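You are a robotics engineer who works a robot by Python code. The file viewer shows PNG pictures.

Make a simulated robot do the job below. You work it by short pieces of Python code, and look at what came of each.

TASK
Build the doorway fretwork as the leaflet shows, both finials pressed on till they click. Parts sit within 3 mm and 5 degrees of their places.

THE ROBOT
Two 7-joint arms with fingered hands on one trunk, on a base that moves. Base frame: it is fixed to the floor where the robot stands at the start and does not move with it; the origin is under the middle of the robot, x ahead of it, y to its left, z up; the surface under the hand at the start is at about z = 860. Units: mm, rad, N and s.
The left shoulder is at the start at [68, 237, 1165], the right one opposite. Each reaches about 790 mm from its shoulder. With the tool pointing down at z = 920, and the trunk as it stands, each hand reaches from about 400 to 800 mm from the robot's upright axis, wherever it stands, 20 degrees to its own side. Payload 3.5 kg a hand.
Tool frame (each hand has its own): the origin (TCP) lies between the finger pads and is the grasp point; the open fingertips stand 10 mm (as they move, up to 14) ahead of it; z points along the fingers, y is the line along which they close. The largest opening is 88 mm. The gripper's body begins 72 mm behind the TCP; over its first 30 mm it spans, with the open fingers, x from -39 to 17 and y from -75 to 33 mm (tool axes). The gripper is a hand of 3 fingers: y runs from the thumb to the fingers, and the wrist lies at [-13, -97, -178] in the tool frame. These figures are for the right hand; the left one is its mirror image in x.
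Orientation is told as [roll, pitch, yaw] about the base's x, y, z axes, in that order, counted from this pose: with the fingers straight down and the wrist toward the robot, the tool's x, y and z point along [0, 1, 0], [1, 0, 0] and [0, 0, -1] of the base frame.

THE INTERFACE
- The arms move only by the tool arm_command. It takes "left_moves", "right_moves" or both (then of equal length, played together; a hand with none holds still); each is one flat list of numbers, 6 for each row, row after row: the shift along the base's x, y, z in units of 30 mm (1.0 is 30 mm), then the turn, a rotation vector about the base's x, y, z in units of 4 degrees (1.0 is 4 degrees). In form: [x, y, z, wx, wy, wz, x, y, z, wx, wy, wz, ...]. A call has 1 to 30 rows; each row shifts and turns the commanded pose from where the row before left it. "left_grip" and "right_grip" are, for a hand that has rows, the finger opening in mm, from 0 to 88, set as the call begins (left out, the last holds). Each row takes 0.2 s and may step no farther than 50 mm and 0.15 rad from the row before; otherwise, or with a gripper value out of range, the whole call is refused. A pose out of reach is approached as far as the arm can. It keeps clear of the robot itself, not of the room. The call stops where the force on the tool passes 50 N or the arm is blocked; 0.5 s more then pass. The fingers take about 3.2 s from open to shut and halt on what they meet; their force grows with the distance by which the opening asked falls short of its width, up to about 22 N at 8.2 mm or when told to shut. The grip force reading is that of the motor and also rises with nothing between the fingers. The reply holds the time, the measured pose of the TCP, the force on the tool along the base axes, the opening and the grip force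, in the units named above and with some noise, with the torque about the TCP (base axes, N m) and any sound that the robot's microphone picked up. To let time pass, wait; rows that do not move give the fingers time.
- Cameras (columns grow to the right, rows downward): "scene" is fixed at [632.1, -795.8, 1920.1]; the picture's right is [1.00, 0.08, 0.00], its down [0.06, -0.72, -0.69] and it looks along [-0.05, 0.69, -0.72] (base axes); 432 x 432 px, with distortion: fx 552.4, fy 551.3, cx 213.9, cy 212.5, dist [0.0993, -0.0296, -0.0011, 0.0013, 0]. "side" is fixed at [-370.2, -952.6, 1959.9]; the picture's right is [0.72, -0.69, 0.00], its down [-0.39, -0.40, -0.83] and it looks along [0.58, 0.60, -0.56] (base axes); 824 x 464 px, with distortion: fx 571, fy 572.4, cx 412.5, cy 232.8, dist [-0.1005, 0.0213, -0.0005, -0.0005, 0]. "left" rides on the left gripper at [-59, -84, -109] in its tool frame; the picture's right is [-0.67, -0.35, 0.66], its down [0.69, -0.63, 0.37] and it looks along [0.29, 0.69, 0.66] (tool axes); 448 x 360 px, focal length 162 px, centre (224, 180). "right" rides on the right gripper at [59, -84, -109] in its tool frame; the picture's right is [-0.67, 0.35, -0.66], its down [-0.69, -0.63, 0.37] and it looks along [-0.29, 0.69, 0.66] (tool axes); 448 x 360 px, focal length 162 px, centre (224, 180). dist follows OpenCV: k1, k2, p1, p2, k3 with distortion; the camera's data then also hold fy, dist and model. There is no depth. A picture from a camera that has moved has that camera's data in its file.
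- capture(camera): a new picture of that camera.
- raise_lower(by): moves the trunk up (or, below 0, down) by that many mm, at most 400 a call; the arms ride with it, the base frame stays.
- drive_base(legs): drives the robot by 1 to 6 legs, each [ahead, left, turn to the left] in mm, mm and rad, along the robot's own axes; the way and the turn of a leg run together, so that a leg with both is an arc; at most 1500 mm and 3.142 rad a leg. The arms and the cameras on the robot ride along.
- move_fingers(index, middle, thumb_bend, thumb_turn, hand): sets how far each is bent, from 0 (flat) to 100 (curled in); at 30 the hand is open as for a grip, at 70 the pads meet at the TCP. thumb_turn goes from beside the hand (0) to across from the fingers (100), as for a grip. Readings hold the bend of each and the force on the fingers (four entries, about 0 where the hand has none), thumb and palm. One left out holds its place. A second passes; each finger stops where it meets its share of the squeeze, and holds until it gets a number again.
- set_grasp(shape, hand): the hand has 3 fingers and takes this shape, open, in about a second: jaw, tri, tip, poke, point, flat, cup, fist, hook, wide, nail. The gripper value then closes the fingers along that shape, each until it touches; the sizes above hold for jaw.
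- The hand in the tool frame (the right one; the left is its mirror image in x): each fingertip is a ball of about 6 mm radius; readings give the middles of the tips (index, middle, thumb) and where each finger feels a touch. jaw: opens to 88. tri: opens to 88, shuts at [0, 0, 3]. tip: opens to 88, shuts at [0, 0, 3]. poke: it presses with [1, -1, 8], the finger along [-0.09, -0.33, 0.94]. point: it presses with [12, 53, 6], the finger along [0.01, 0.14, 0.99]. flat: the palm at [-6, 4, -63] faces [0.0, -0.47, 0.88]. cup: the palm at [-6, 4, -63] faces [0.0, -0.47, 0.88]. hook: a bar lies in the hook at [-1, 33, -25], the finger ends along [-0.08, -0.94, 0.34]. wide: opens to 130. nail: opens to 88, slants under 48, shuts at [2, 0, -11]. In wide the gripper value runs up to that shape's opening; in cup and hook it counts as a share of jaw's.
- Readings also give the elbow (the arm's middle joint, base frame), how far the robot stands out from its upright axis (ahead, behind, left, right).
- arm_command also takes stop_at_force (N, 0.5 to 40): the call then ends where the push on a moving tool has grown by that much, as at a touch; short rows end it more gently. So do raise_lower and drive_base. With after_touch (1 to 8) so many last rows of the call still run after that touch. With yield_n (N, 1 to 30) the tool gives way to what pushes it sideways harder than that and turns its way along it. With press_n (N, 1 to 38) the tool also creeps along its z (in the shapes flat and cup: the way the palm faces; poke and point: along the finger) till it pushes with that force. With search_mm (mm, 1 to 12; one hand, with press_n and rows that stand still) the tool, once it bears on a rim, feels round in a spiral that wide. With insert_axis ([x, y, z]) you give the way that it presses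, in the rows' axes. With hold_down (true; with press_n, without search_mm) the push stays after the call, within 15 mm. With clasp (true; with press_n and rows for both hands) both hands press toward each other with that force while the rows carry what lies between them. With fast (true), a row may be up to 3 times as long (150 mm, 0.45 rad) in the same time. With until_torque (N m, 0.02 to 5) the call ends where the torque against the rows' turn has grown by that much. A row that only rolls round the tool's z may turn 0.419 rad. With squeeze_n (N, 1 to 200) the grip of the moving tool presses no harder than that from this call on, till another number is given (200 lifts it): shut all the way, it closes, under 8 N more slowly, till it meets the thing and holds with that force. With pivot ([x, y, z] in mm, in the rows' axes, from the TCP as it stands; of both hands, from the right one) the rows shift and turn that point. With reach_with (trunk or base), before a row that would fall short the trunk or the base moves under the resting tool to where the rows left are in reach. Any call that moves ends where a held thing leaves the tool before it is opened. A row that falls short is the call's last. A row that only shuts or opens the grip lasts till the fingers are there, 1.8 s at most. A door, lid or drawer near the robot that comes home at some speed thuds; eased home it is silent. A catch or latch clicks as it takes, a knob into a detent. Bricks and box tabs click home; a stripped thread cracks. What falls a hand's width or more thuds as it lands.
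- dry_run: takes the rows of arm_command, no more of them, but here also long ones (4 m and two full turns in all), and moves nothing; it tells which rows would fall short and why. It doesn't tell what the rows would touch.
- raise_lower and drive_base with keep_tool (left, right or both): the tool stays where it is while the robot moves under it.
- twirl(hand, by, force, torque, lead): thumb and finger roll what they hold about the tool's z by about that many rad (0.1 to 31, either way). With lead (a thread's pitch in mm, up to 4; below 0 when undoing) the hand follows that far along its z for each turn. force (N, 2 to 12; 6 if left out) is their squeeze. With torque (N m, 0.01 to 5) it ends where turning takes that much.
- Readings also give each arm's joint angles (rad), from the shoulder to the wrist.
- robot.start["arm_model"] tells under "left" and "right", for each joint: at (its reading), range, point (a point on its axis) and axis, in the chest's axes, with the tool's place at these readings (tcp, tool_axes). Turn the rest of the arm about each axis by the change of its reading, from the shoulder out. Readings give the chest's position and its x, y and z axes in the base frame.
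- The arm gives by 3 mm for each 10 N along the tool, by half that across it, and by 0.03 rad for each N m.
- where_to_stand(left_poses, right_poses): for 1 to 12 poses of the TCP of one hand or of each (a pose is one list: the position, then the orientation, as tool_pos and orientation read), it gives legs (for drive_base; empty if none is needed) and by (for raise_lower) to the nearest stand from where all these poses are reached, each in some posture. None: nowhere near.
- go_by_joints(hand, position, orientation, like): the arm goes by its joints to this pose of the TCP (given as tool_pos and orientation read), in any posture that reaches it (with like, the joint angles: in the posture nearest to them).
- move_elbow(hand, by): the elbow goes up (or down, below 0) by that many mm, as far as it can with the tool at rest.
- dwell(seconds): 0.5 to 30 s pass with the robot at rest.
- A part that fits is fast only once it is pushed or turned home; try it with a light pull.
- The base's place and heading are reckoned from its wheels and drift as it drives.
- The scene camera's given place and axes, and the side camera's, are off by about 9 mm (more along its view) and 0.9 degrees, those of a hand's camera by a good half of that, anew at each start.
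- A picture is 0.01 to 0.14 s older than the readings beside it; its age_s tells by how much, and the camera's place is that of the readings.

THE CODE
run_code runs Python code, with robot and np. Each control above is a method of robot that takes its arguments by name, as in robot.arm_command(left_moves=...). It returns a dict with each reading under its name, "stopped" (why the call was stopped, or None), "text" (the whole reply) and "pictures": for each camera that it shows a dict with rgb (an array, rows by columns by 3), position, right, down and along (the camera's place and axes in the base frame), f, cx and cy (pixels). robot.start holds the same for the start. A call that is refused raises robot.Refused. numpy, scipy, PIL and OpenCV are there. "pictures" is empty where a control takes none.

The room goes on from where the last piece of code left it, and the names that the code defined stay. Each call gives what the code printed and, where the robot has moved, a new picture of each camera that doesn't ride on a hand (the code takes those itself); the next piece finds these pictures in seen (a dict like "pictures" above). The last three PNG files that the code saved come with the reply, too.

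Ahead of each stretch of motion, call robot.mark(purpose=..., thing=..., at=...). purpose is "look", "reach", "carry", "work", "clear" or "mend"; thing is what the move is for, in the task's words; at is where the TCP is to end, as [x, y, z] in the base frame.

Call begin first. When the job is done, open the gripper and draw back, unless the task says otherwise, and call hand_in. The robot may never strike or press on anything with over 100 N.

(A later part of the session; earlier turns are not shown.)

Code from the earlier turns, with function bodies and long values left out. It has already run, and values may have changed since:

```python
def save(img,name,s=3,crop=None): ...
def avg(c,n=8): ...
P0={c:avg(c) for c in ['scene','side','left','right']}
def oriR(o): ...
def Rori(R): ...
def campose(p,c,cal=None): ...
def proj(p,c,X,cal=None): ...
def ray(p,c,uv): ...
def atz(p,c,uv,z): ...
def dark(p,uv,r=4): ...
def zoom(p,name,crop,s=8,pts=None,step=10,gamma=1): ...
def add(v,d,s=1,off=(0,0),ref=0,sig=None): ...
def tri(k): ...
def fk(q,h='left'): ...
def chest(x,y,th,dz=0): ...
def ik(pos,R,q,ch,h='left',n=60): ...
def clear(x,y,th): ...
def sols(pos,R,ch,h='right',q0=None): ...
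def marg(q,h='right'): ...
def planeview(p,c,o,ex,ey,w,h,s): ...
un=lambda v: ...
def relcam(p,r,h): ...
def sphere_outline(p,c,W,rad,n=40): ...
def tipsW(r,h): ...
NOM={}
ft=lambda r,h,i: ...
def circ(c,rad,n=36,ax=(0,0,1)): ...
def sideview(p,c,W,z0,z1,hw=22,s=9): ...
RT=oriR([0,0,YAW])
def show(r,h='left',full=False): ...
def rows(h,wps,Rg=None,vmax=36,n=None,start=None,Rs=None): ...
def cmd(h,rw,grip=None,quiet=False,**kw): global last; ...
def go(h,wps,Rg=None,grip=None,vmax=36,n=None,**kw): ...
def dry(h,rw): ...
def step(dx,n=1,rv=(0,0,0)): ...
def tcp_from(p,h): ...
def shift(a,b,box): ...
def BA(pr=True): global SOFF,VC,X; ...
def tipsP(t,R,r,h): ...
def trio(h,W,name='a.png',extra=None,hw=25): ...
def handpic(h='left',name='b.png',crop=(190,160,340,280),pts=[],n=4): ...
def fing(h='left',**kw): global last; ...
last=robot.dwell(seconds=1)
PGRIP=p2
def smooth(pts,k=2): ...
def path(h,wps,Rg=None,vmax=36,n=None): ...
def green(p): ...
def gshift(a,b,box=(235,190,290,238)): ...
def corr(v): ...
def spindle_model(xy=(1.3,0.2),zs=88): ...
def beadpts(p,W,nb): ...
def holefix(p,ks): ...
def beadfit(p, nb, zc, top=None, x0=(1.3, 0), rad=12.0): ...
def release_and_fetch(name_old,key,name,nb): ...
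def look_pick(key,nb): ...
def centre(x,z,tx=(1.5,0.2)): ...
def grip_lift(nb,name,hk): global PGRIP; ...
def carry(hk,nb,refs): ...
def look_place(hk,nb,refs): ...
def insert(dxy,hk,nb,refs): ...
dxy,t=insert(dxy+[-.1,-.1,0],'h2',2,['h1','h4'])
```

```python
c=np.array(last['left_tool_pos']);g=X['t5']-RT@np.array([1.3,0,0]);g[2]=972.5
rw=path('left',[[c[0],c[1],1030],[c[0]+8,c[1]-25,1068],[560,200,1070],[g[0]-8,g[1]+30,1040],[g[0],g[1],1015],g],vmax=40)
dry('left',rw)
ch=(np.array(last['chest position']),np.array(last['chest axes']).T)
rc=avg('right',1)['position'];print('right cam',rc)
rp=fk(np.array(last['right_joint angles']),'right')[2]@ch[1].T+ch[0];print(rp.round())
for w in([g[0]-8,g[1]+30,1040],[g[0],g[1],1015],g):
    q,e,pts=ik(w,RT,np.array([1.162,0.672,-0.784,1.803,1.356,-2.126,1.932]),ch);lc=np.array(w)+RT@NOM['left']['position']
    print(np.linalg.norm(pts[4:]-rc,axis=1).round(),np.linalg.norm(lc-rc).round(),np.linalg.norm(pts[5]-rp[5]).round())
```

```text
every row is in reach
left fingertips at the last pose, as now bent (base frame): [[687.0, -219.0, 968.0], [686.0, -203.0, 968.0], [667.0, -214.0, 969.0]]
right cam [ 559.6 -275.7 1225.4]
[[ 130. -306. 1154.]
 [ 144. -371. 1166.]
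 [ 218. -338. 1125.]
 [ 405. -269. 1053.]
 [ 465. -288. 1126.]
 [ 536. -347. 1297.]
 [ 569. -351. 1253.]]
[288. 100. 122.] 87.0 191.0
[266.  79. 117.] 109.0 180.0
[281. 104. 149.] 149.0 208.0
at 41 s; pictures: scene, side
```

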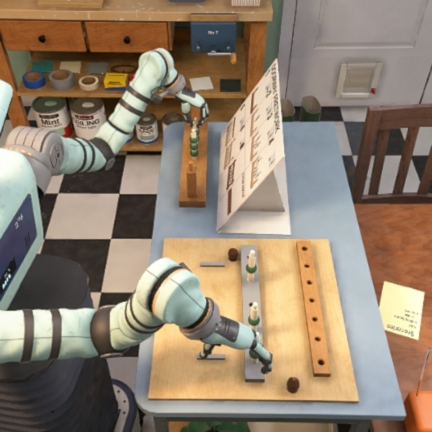

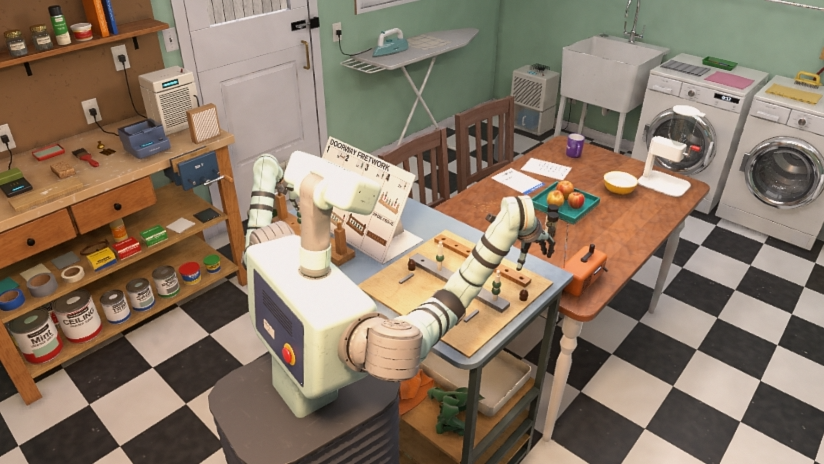

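```python
def release_and_fetch(name_old,key,name,nb,rshift=None):
    c=np.array(last['left_tool_pos'])
    robot.mark(purpose='clear',thing=name_old,at=[float(c[0]),float(c[1]),1020.])
    cmd('left',step([0,0,0]),32,quiet=True)
    g=X[key]-RT@np.array([1.5,0,0]);g[2]=972.5
    robot.mark(purpose='reach',thing=name,at=[float(v) for v in g])
    rw=path('left',[[c[0],c[1],1030],[c[0]+8,c[1]-20,1060],[560,200,1065],[g[0]-8,g[1]+22,1050],[g[0],g[1],1025],g],vmax=40)
    kw={}
    if rshift is not None: kw['right_moves']=[float(v) for v in rows('right',[np.array(last['right_tool_pos'])+rshift],n=len(rw)).ravel()]
    d_=robot.dry_run(left_moves=[float(x) for x in rw.ravel()],**kw)['text']
    assert d_.startswith('every'),d_
    cmd('left',rw,**kw)
    x,z=look_pick(key,nb)
    assert np.abs(x-[1.5,0]).max()<4
    centre(x,z)
    return look_pick(key,nb)
x,z=release_and_fetch('two-bead spindle','t5','second two-bead spindle',2,[0,-80,0])
```

```text
t 48.1 stop None pos [677.0, -211.8, 972.5] ori [-0.001, -0.002, 0.07] F [0.3, 0.0, 0.5] T [0.0, 0.03, 0.0] open 33.0 gf 0.1
   tips [[-4.6, 21.6, 2.1], [8.5, 21.2, 2.5], [-0.4, -23.6, 1.7]] ff [0.0, 0.0, 0.0, 0.1, 0.0, 0.0] elbow [486.0, 61.7, 1086.8] q [1.384, 0.307, -0.915, 1.398, 1.257, -2.07, 1.977]
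    {"left joints allow a turn about the tool's z of": [2.094, -1.047], "right joints allow a turn about the tool's z of": [1.571, -0.349]}
tcp [ 677.8 -211.7  972.9] by map [ -0.47450589   0.15119879 -15.26875639]
beadfit [-0.79  0.55] n 60 res mean/sd 0.23 0.28
corr [ 0.5  -2.26 -0.22]
tcp [ 677.6 -216.   972.7] by map [  3.76860432   0.67610217 -15.52583708]
beadfit [2.09 0.51] n 60 res mean/sd 0.23 0.28
at 49 s; pictures: scene, side, b.png
```

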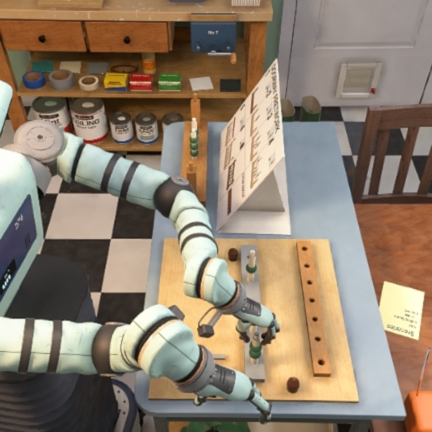

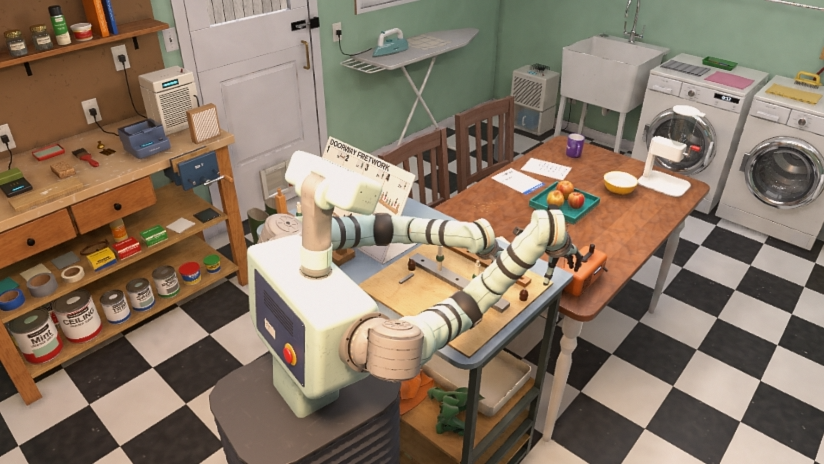

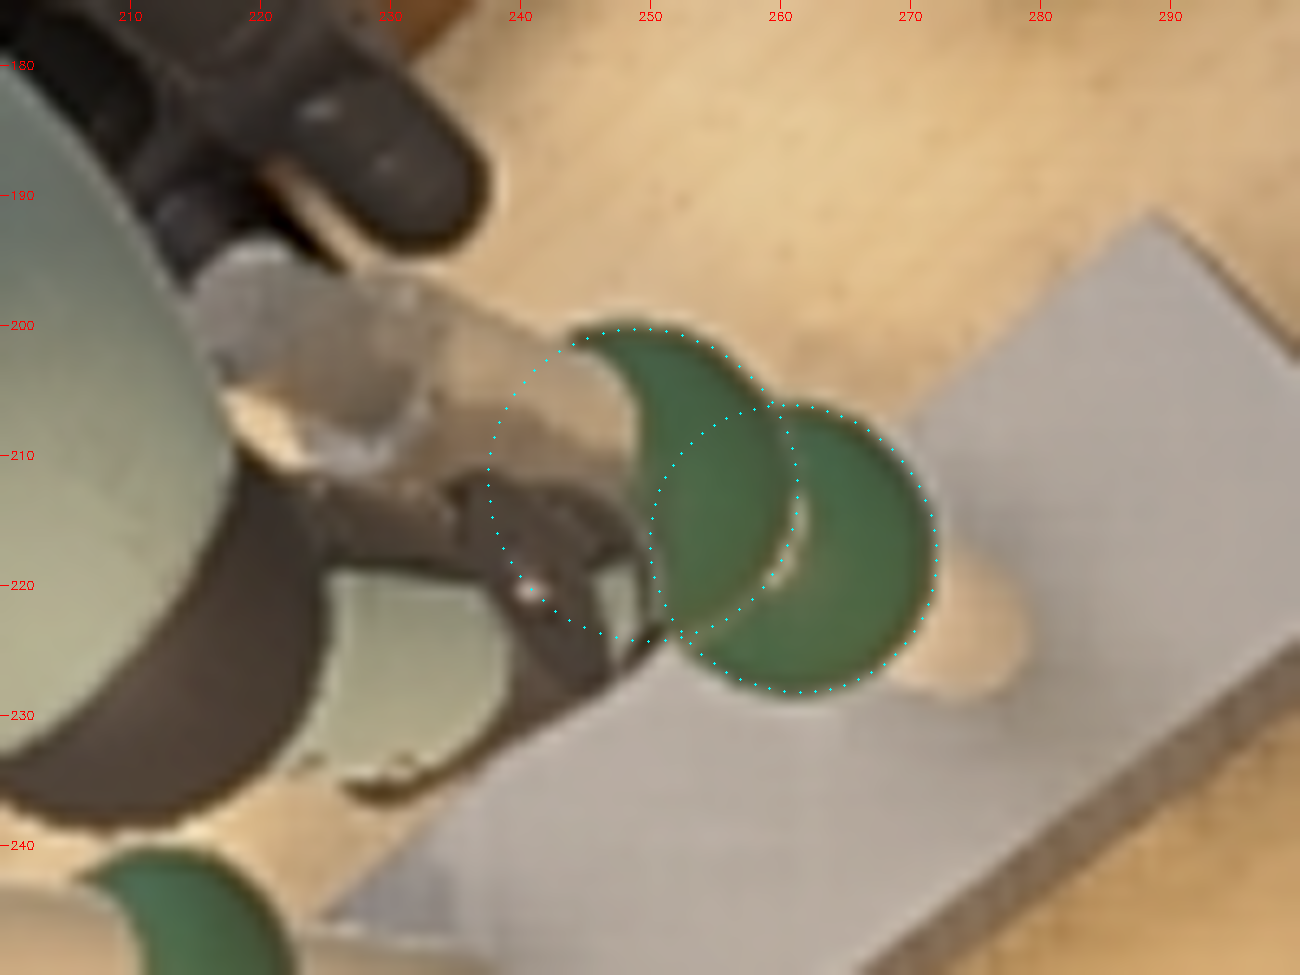

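```python
def trace(h,rw): return np.array(last[h+'_tool_pos'])+np.vstack([[0,0,0],np.cumsum(rw[:,:3]*30,0)])
def carry(hk,nb,refs,others):
    c=np.array(last['left_tool_pos']);g=X[hk]+[-.8,-1.3,0];g[2]=997
    rw=path('left',[[c[0]-20,c[1]+3,1075],[590,(c[1]+170)/2,1128],[525,min(270,g[1]-75),1135],[g[0],g[1]-2,1135],[g[0],g[1],1070],g],vmax=38)
    T=trace('left',rw);T=np.vstack([T[:-1]*a+T[1:]*(1-a) for a in(0,.33,.66)])
    for k in others+['pR','pL']:
        top=1003 if k[0]=='p' else 990;m=T[:,2]-102<top+8;dmin=np.linalg.norm(T[m,:2]-X[k][:2],axis=1).min()
        assert dmin>38,(k,dmin)
    d_=robot.dry_run(left_moves=[float(x) for x in rw.ravel()])['text']
    assert d_.startswith('every'),d_
    cmd('left',rw)
    return look_place(hk,nb,refs)
p,x=grip_lift(2,'second two-bead spindle','h4')
assert np.abs(x-[1.8,0]).max()<3
dxy,t=carry('h4',2,['h5'],['t2','t4','h2','h3'])
```

```text
t 50.3 stop None pos [676.3, -214.2, 972.6] ori [-0.001, -0.002, 0.07] F [-0.2, -0.1, 0.7] T [0.02, -0.03, -0.04] open 6.6 gf 4.4
   tips [[-5.0, 11.4, 3.9], [10.2, 10.8, 3.7], [-0.9, -9.0, 3.5]] ff [1.4, 3.2, 0.0, 0.0, 4.3, 0.0] elbow [482.1, 55.7, 1090.7] q [1.389, 0.298, -0.916, 1.384, 1.253, -2.065, 1.974]
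    {'left_mean force': [-0.03, 0.0, 0.15], 'left_touch': [[-2.4, 8.0, 3.9], [8.2, 6.7, 3.7], [1.0, -4.9, 3.0]], 'right_mean force': [0.24, -0.05, 0.11]}
   bend [64.0, 65.0, 68.0, 100.0]
beadfit [1.66 0.61] n 71 res mean/sd 0.26 0.3
t 51.5 stop None pos [676.9, -215.5, 997.4] ori [-0.001, -0.002, 0.07] F [0.2, -0.2, -0.3] T [-0.01, 0.0, 0.0] open 6.4 gf 5.6
   tips [[-4.4, 11.1, 3.6], [10.2, 10.8, 3.7], [0.0, -9.7, 2.9]] ff [2.7, 3.7, 0.0, 0.0, 5.2, 0.1] elbow [487.4, 55.5, 1103.5] q [1.428, 0.304, -0.885, 1.391, 1.314, -2.128, 1.993]
    {'left_touch': [[-1.7, 8.4, 4.6], [6.8, 6.5, 3.2], [1.7, -5.0, 3.0]], "left joints allow a turn about the tool's z of": [2.094, -1.047]}
beadfit [3.12 0.46] n 69 res mean/sd 0.21 0.27
[-0.140658    0.37144017]
t 57.2 stop None pos [491.5, 376.6, 997.9] ori [-0.003, 0.0, 0.07] F [-0.2, -0.2, 0.7] T [0.03, 0.01, 0.02] open 6.4 gf 5.7
   tips [[-4.4, 11.1, 3.6], [10.2, 10.8, 3.7], [0.0, -9.7, 2.9]] ff [2.6, 3.8, 0.0, 0.1, 5.3, 0.1] elbow [207.7, 331.2, 960.2] q [0.077, 0.798, 0.922, 2.054, 1.831, -2.344, 0.824]
    {'left_touch': [[-1.7, 7.8, 4.4], [6.9, 8.0, 4.2], [1.2, -5.3, 2.8]], "left joints allow a turn about the tool's z of": [1.396, -2.269]}
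tcp [492.9 378.5 998.2]
beadfit [3.26 0.59] n 57 res mean/sd 0.22 0.28
h5 [-0.76  1.73  0.  ]
hole in tool [  2.04  -0.95 113.87]
to go [ -1.42  -1.36 -13.37]
at 57 s; pictures: scene, side, b.png, a.png
```

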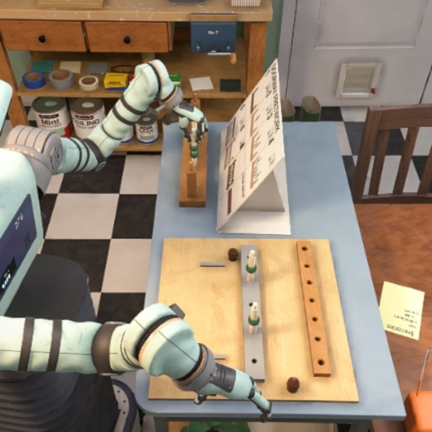

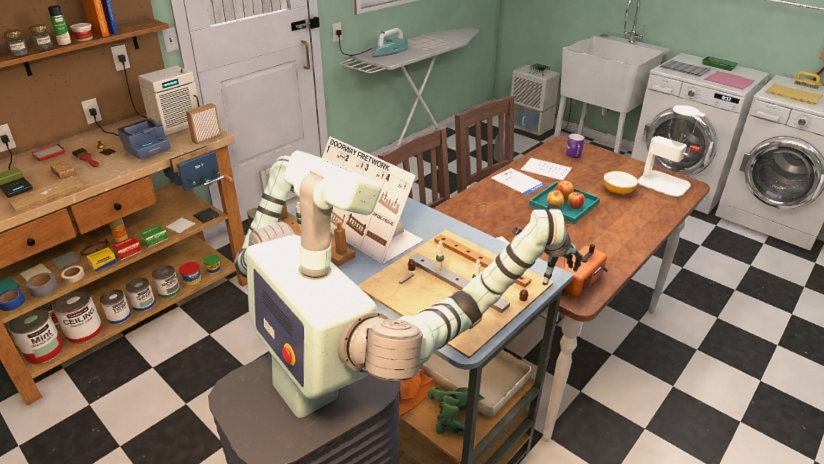

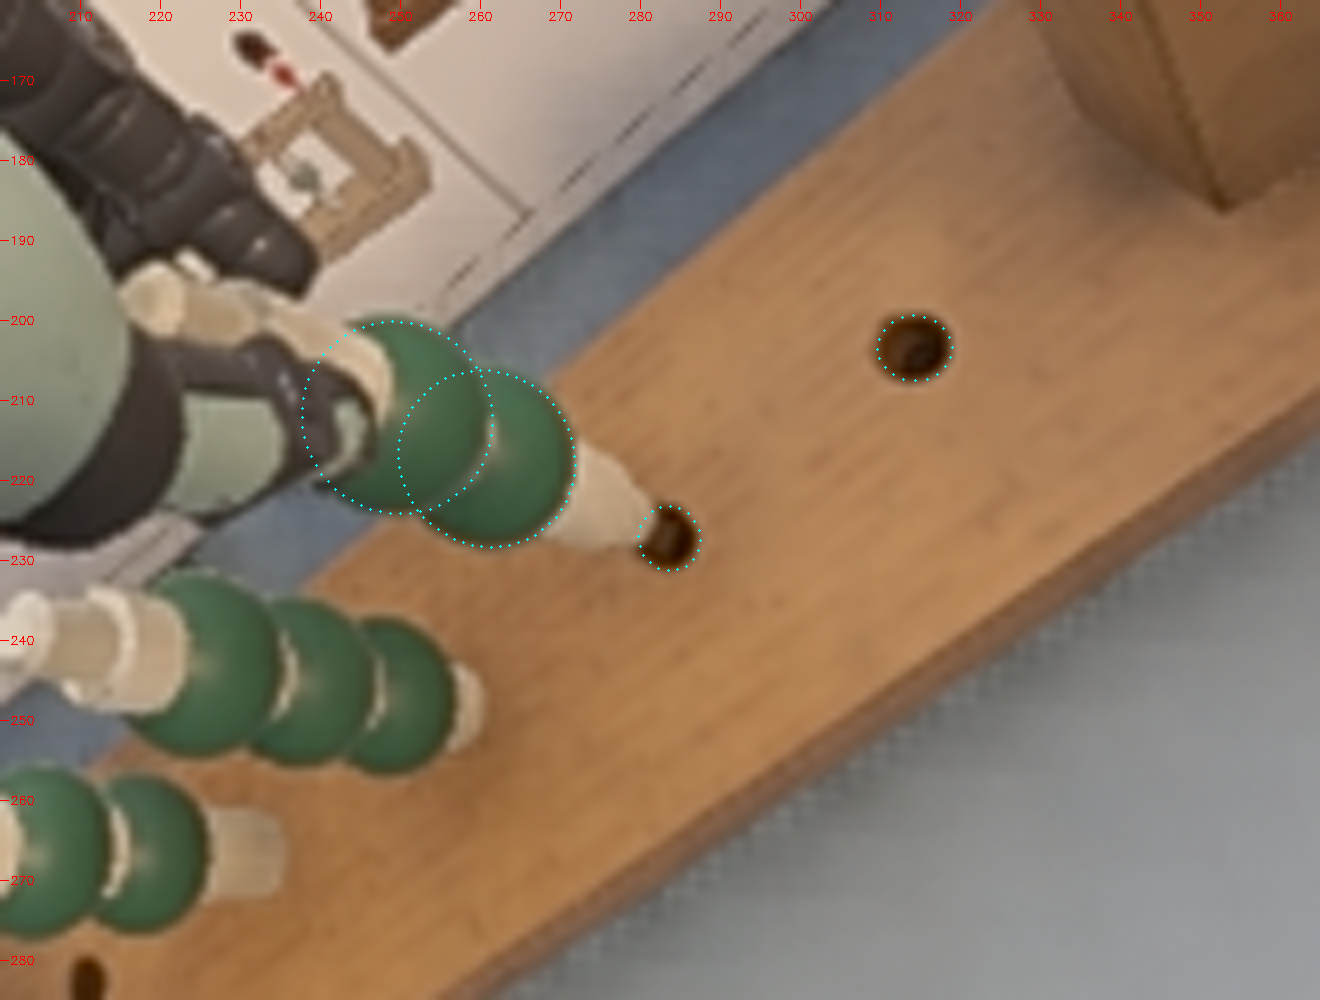

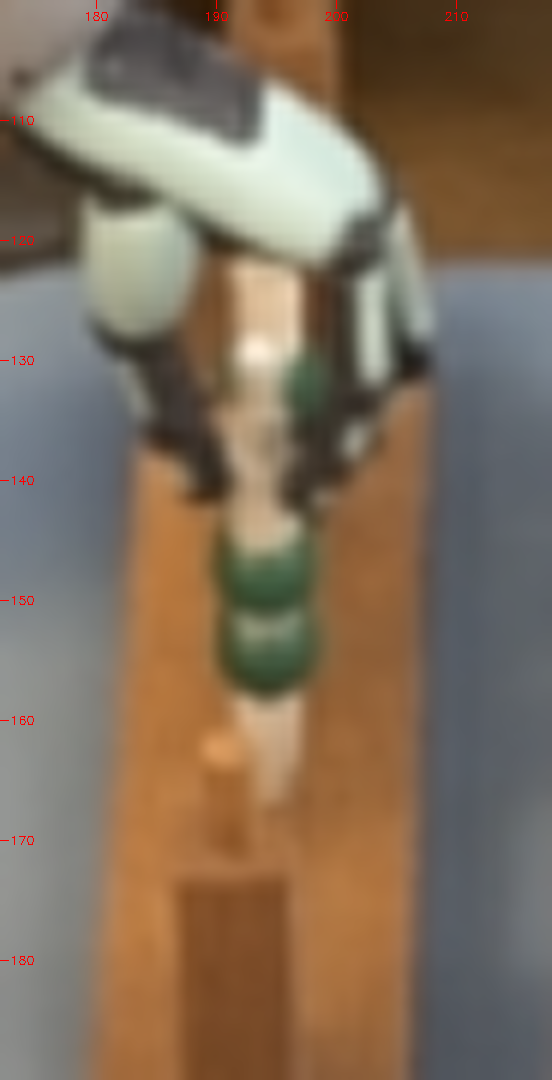

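```python
print(proj(P0['scene'],'scene',X['h4']+[0,0,14]))
dxy,t=insert(dxy,'h4',2,['h5'])
```

```text
[193.56621303 166.03447527]
t 59.8 stop stopped in row 10 (left hand): the force on the tool changed by as much as was asked; the commanded pose now lies on the row's line, as far along as the tool got pos [490.4, 377.4, 973.0] ori [-0.003, 0.0, 0.07] F [-0.1, -0.3, 0.3] T [0.02, 0.0, 0.0] open 6.4 gf 5.9
   tips [[-4.4, 11.1, 3.6], [9.7, 10.3, 4.6], [0.0, -9.7, 2.9]] ff [2.7, 4.0, 0.0, 0.0, 5.5, 0.1] elbow [210.0, 315.2, 938.7] q [0.089, 0.705, 0.923, 2.068, 1.756, -2.339, 0.754]
    {'left_touch': [[-2.6, 6.5, 3.4], [7.2, 7.0, 3.7], [0.7, -4.8, 3.1]], "left joints allow a turn about the tool's z of": [1.571, -1.571], 'stopped in row 10 (left hand)': "the force on the tool changed by as much as was asked; the commanded pose now lies on the row's line, as far along as the tool got"}
tcp [491.  375.  974.4]
beadfit [4.84 0.36] n 58 res mean/sd 0.21 0.28
h5 [-1.44  0.7   0.  ]
hole in tool [ 4.35  0.67 89.51]
to go [ 0.33 -0.45 10.99]
at 60 s; pictures: scene, side, b.png, a.png
```

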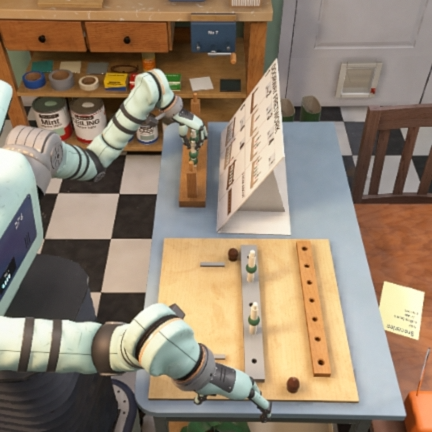

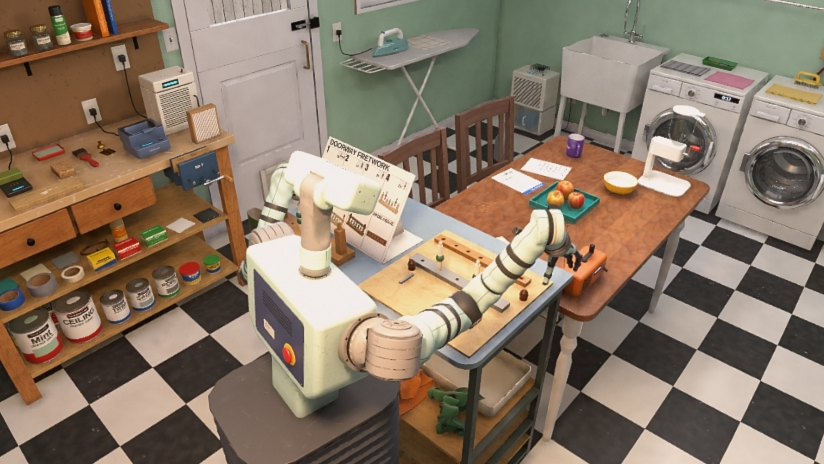

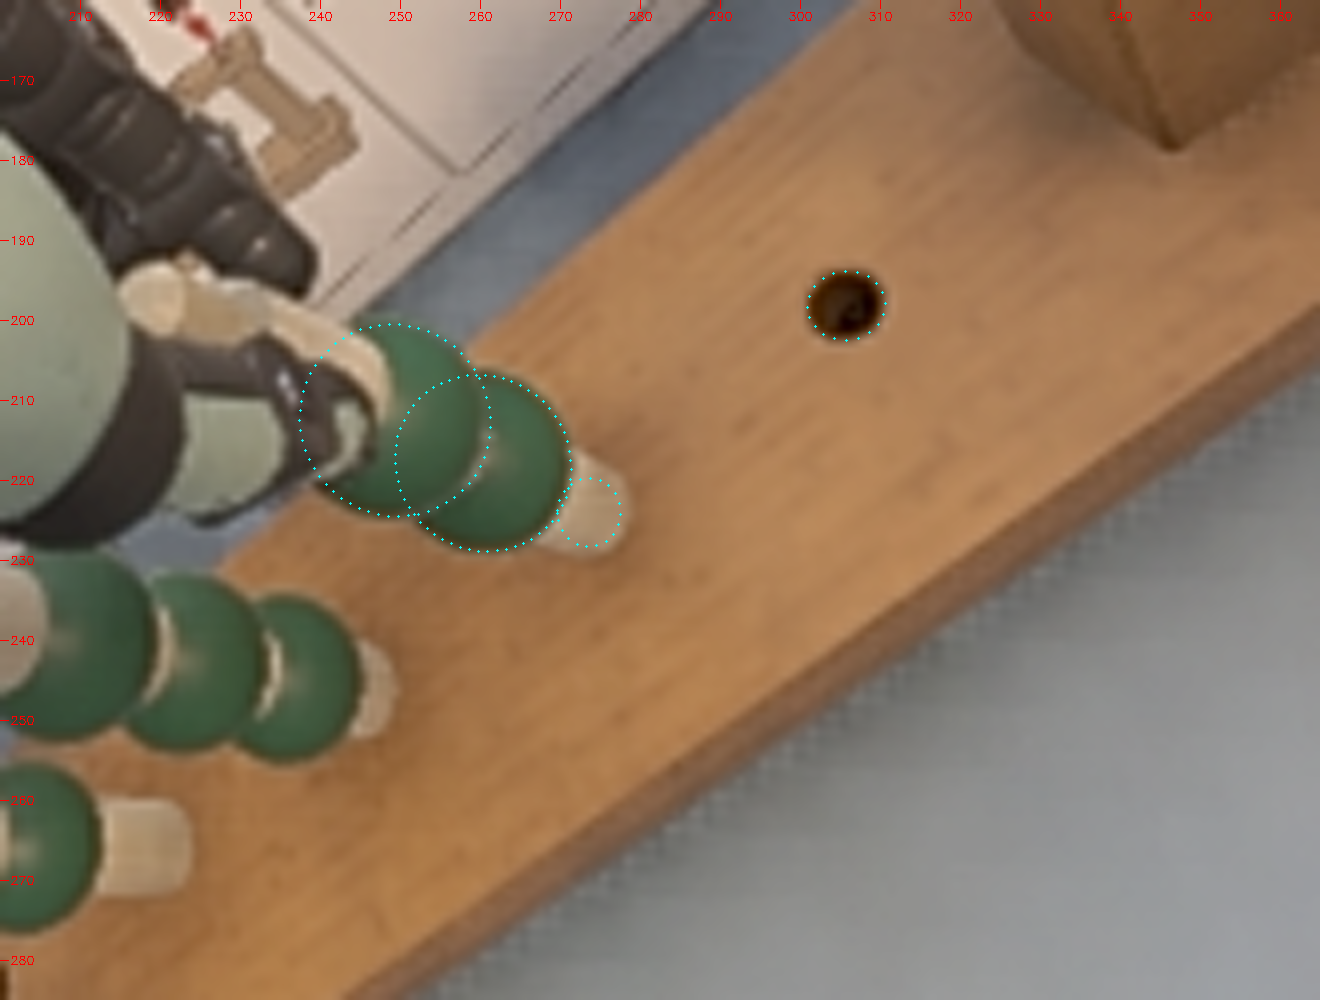

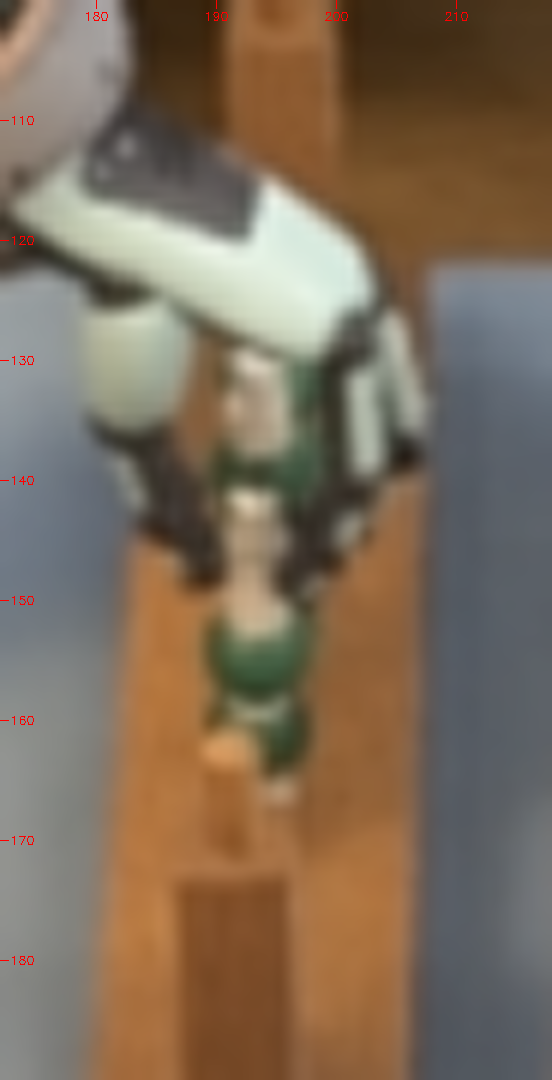

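```python
x,z=release_and_fetch('second two-bead spindle','t2','one-bead spindle',1)
assert np.abs(x-[1.5,.2]).max()<1.3
p,x=grip_lift(1,'one-bead spindle','h1')
assert np.abs(x-[1.8,0]).max()<3
```

```text
t 64.8 stop None pos [663.8, -6.6, 974.0] ori [-0.001, 0.0, 0.07] F [0.2, 0.1, -0.4] T [-0.02, -0.03, 0.01] open 32.3 gf 0.0
   tips [[-5.1, 21.9, 3.0], [8.9, 21.9, 2.6], [-0.6, -23.5, 2.0]] ff [0.0, 0.0, 0.0, 0.0, 0.0, 0.0] elbow [434.8, 230.8, 1037.3] q [0.984, 0.764, -0.576, 1.915, 1.36, -2.157, 1.794]
    {"left joints allow a turn about the tool's z of": [2.618, -0.698]}
tcp [663.6  -7.  973.4] by map [  3.78311809   1.26286774 -14.81117056]
beadfit [ 2.57 -0.85] n 39 res mean/sd 0.11 0.22
corr [-1.12  1.   -1.21]
tcp [663.   -5.9 972.3] by map [  2.62184655   1.82485624 -15.95880391]
beadfit [2.03 0.25] n 46 res mean/sd 0.2 0.25
t 67.5 stop None pos [663.2, -6.1, 971.5] ori [-0.003, -0.002, 0.07] F [0.2, -0.5, -0.4] T [-0.01, -0.01, 0.03] open 6.3 gf 5.4
   tips [[-6.1, 11.5, 3.9], [9.4, 10.4, 4.2], [-1.4, -10.5, 2.9]] ff [1.8, 3.3, 0.0, 0.0, 4.9, 0.1] elbow [432.1, 231.8, 1035.9] q [0.977, 0.766, -0.576, 1.92, 1.354, -2.154, 1.792]
    {'left_mean force': [0.06, -0.14, 0.12], 'left_touch': [[-3.3, 7.7, 3.2], [6.8, 7.9, 4.1], [0.2, -5.1, 3.4]], 'right_mean force': [0.0, -0.34, 0.09]}
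   bend [64.0, 65.0, 68.0, 100.0]
beadfit [1.78 0.87] n 47 res mean/sd 0.23 0.28
t 68.6 stop None pos [662.8, -5.1, 996.1] ori [-0.003, -0.002, 0.07] F [0.1, -0.4, 0.5] T [-0.01, 0.0, 0.01] open 6.4 gf 5.6
   tips [[-5.6, 11.5, 4.2], [9.4, 10.4, 4.2], [-0.3, -9.7, 2.3]] ff [2.3, 3.5, 0.0, 0.1, 5.1, 0.0] elbow [440.5, 231.3, 1051.1] q [1.031, 0.785, -0.565, 1.922, 1.442, -2.211, 1.833]
    {'left_touch': [[-3.2, 7.7, 4.1], [6.9, 5.9, 3.9], [1.5, -5.4, 2.3]], "left joints allow a turn about the tool's z of": [2.443, -0.698]}
beadfit [3.71 0.41] n 47 res mean/sd 0.21 0.26
[-0.18227325  0.5105297 ]
at 69 s; pictures: scene, side, b.png
```

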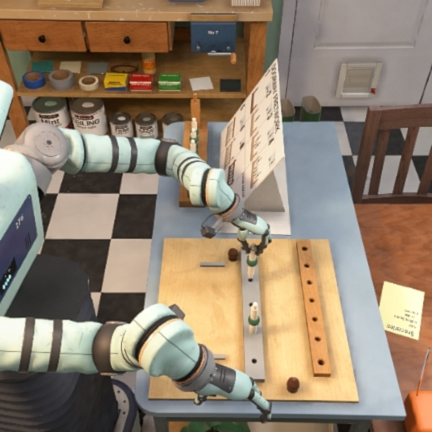

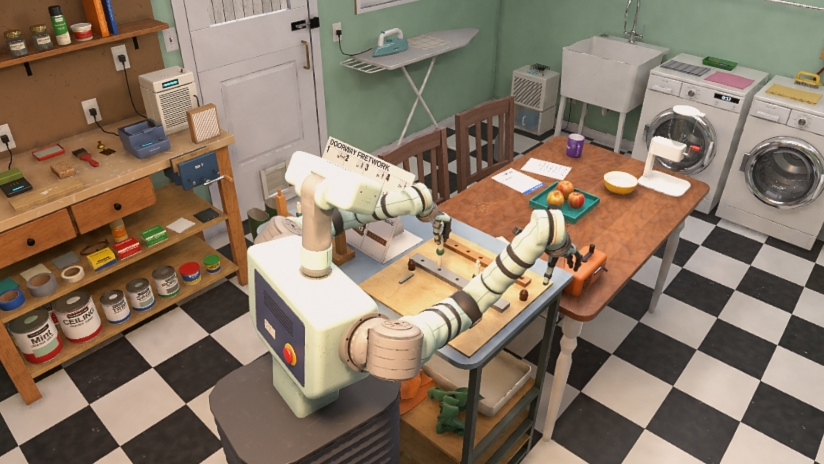

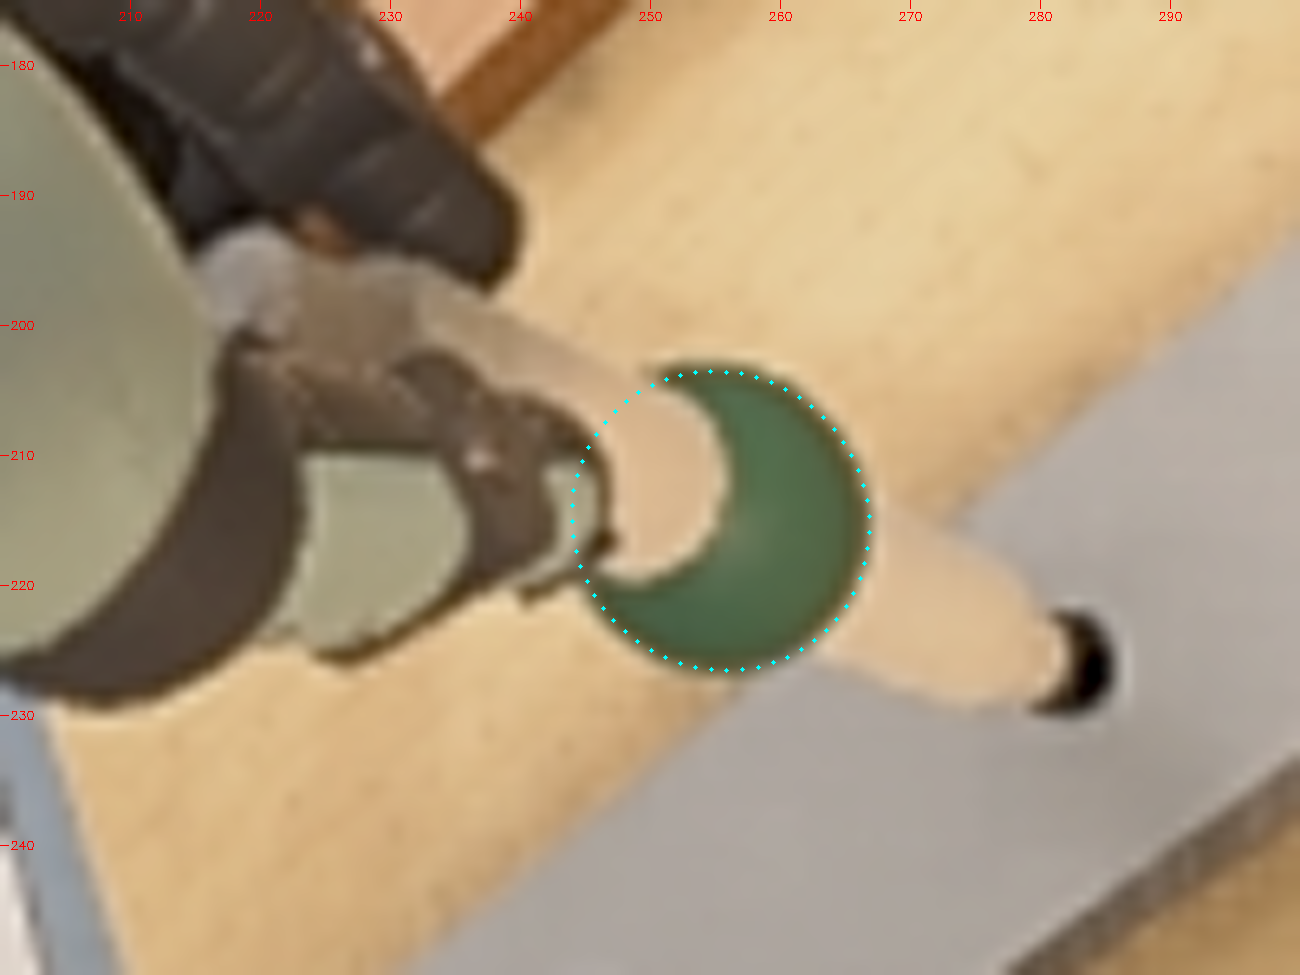

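```python
def carry(hk,nb,refs,others,zh=997):
    c=np.array(last['left_tool_pos']);g=X[hk]+[-1,-2.3,0];g[2]=zh
    rw=path('left',[[c[0]-20,c[1]+3,1075],[590,(c[1]+170)/2,1128],[525,min(270,g[1]-75),1135],[g[0],g[1]-2,1135],[g[0],g[1],1070],g],vmax=38)
    T=trace('left',rw);T=np.vstack([T[:-1]*a+T[1:]*(1-a) for a in(0,.33,.66)])
    for k in others+['pR','pL']:
        top=1003 if k[0]=='p' else 990;m=T[:,2]-102<top+8;dmin=np.linalg.norm(T[m,:2]-X[k][:2],axis=1).min()
        assert dmin>38,(k,dmin)
    d_=robot.dry_run(left_moves=[float(x) for x in rw.ravel()])['text']
    assert d_.startswith('every'),d_
    cmd('left',rw)
    return look_place(hk,nb,refs)
dxy,t=carry('h1',1,['h1'],['t4','h2','h3','h4'],1006)
```

```text
t 73.5 stop None pos [483.6, 525.1, 1007.1] ori [-0.003, -0.002, 0.07] F [0.0, -0.6, -0.2] T [0.01, 0.01, -0.01] open 6.3 gf 5.6
   tips [[-5.6, 11.5, 4.2], [9.4, 10.4, 4.2], [-0.3, -9.7, 2.3]] ff [2.3, 3.5, 0.0, 0.0, 5.1, 0.0] elbow [243.0, 358.3, 1003.3] q [0.211, 0.962, 1.127, 1.466, 1.719, -2.314, 0.311]
    {'left_touch': [[-2.8, 6.8, 4.5], [6.4, 7.3, 3.6], [1.1, -4.8, 3.2]], "left joints allow a turn about the tool's z of": [1.222, -3.142]}
tcp [ 483.2  526.7 1006.4]
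beadfit [4.37 0.04] n 37 res mean/sd 0.15 0.27
h1 [-1.68  0.33  0.  ]
hole in tool [  2.81  -1.56 122.63]
to go [ -1.47  -1.72 -22.12]
at 73 s; pictures: scene, side, b.png, a.png
```

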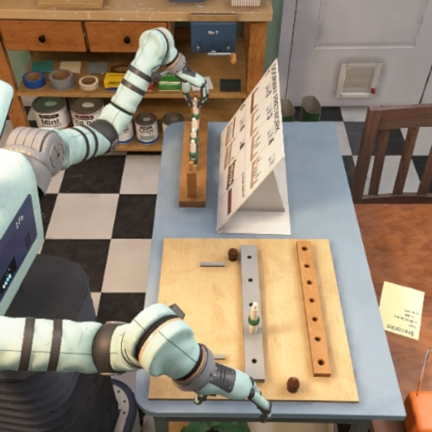

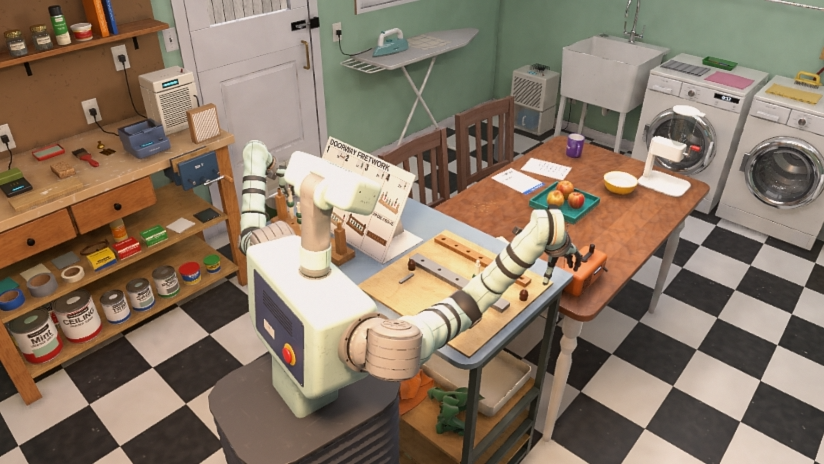

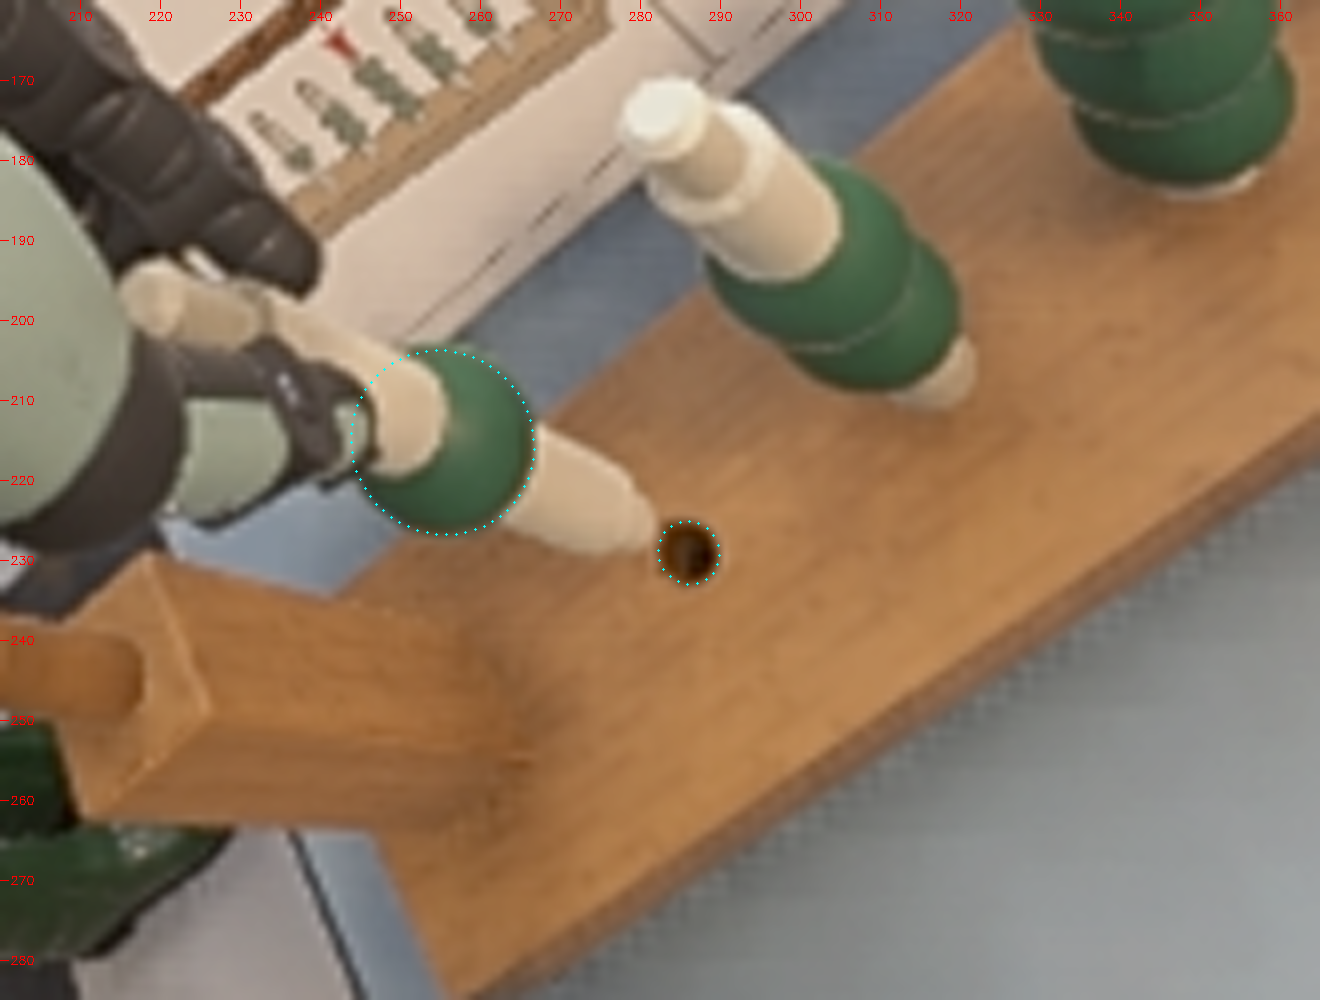

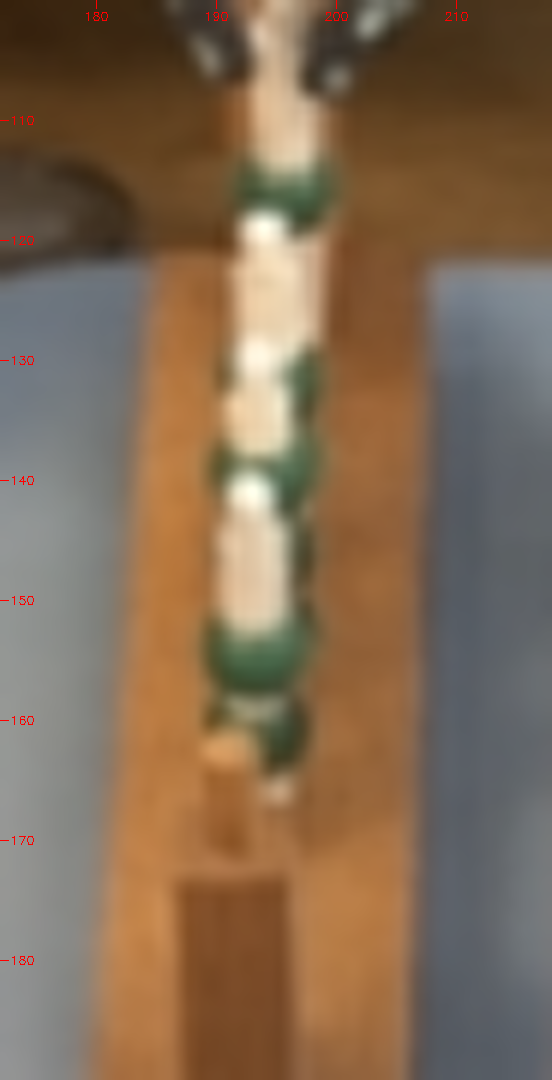

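```python
def insert2(dxy,nb):
    cmd('left',np.vstack([step([dxy[0],dxy[1],dxy[2]+4],4),step([0,0,-18.5],8)]),stop_at_force=2)
    p=avg('left',4);print(tcp_from(p,'left')[0]);x,pts=beadfit(p,nb,42.3,top=(1.6,.7))
    zoom(p,'b.png',(180,130,365,285),7,pts=pts,gamma=.8);return p
p=insert2([-1.0,-1.0,dxy[2]],1)
```

```text
t 76.5 stop stopped in row 12 (left hand): the force on the tool changed by as much as was asked; the commanded pose now lies on the row's line, as far along as the tool got pos [481.9, 525.3, 973.4] ori [-0.003, 0.0, 0.07] F [-0.1, -0.7, 0.0] T [0.02, -0.01, 0.0] open 6.3 gf 6.2
   tips [[-5.6, 11.5, 4.2], [9.4, 10.4, 4.2], [-0.3, -9.7, 2.3]] ff [2.4, 3.7, 0.0, 0.1, 5.5, 0.0] elbow [241.4, 347.5, 983.2] q [0.206, 0.883, 1.136, 1.48, 1.635, -2.25, 0.22]
    {'left_touch': [[-2.9, 7.6, 4.4], [7.6, 7.0, 4.3], [1.7, -6.8, 3.7]], "left joints allow a turn about the tool's z of": [1.222, -3.142], 'stopped in row 12 (left hand)': "the force on the tool changed by as much as was asked; the commanded pose now lies on the row's line, as far along as the tool got"}
[482.35811639 524.9246124  973.81495753]
beadfit [ 4.74 -1.48] n 38 res mean/sd 0.11 0.21
at 77 s; pictures: scene, side, b.png
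```

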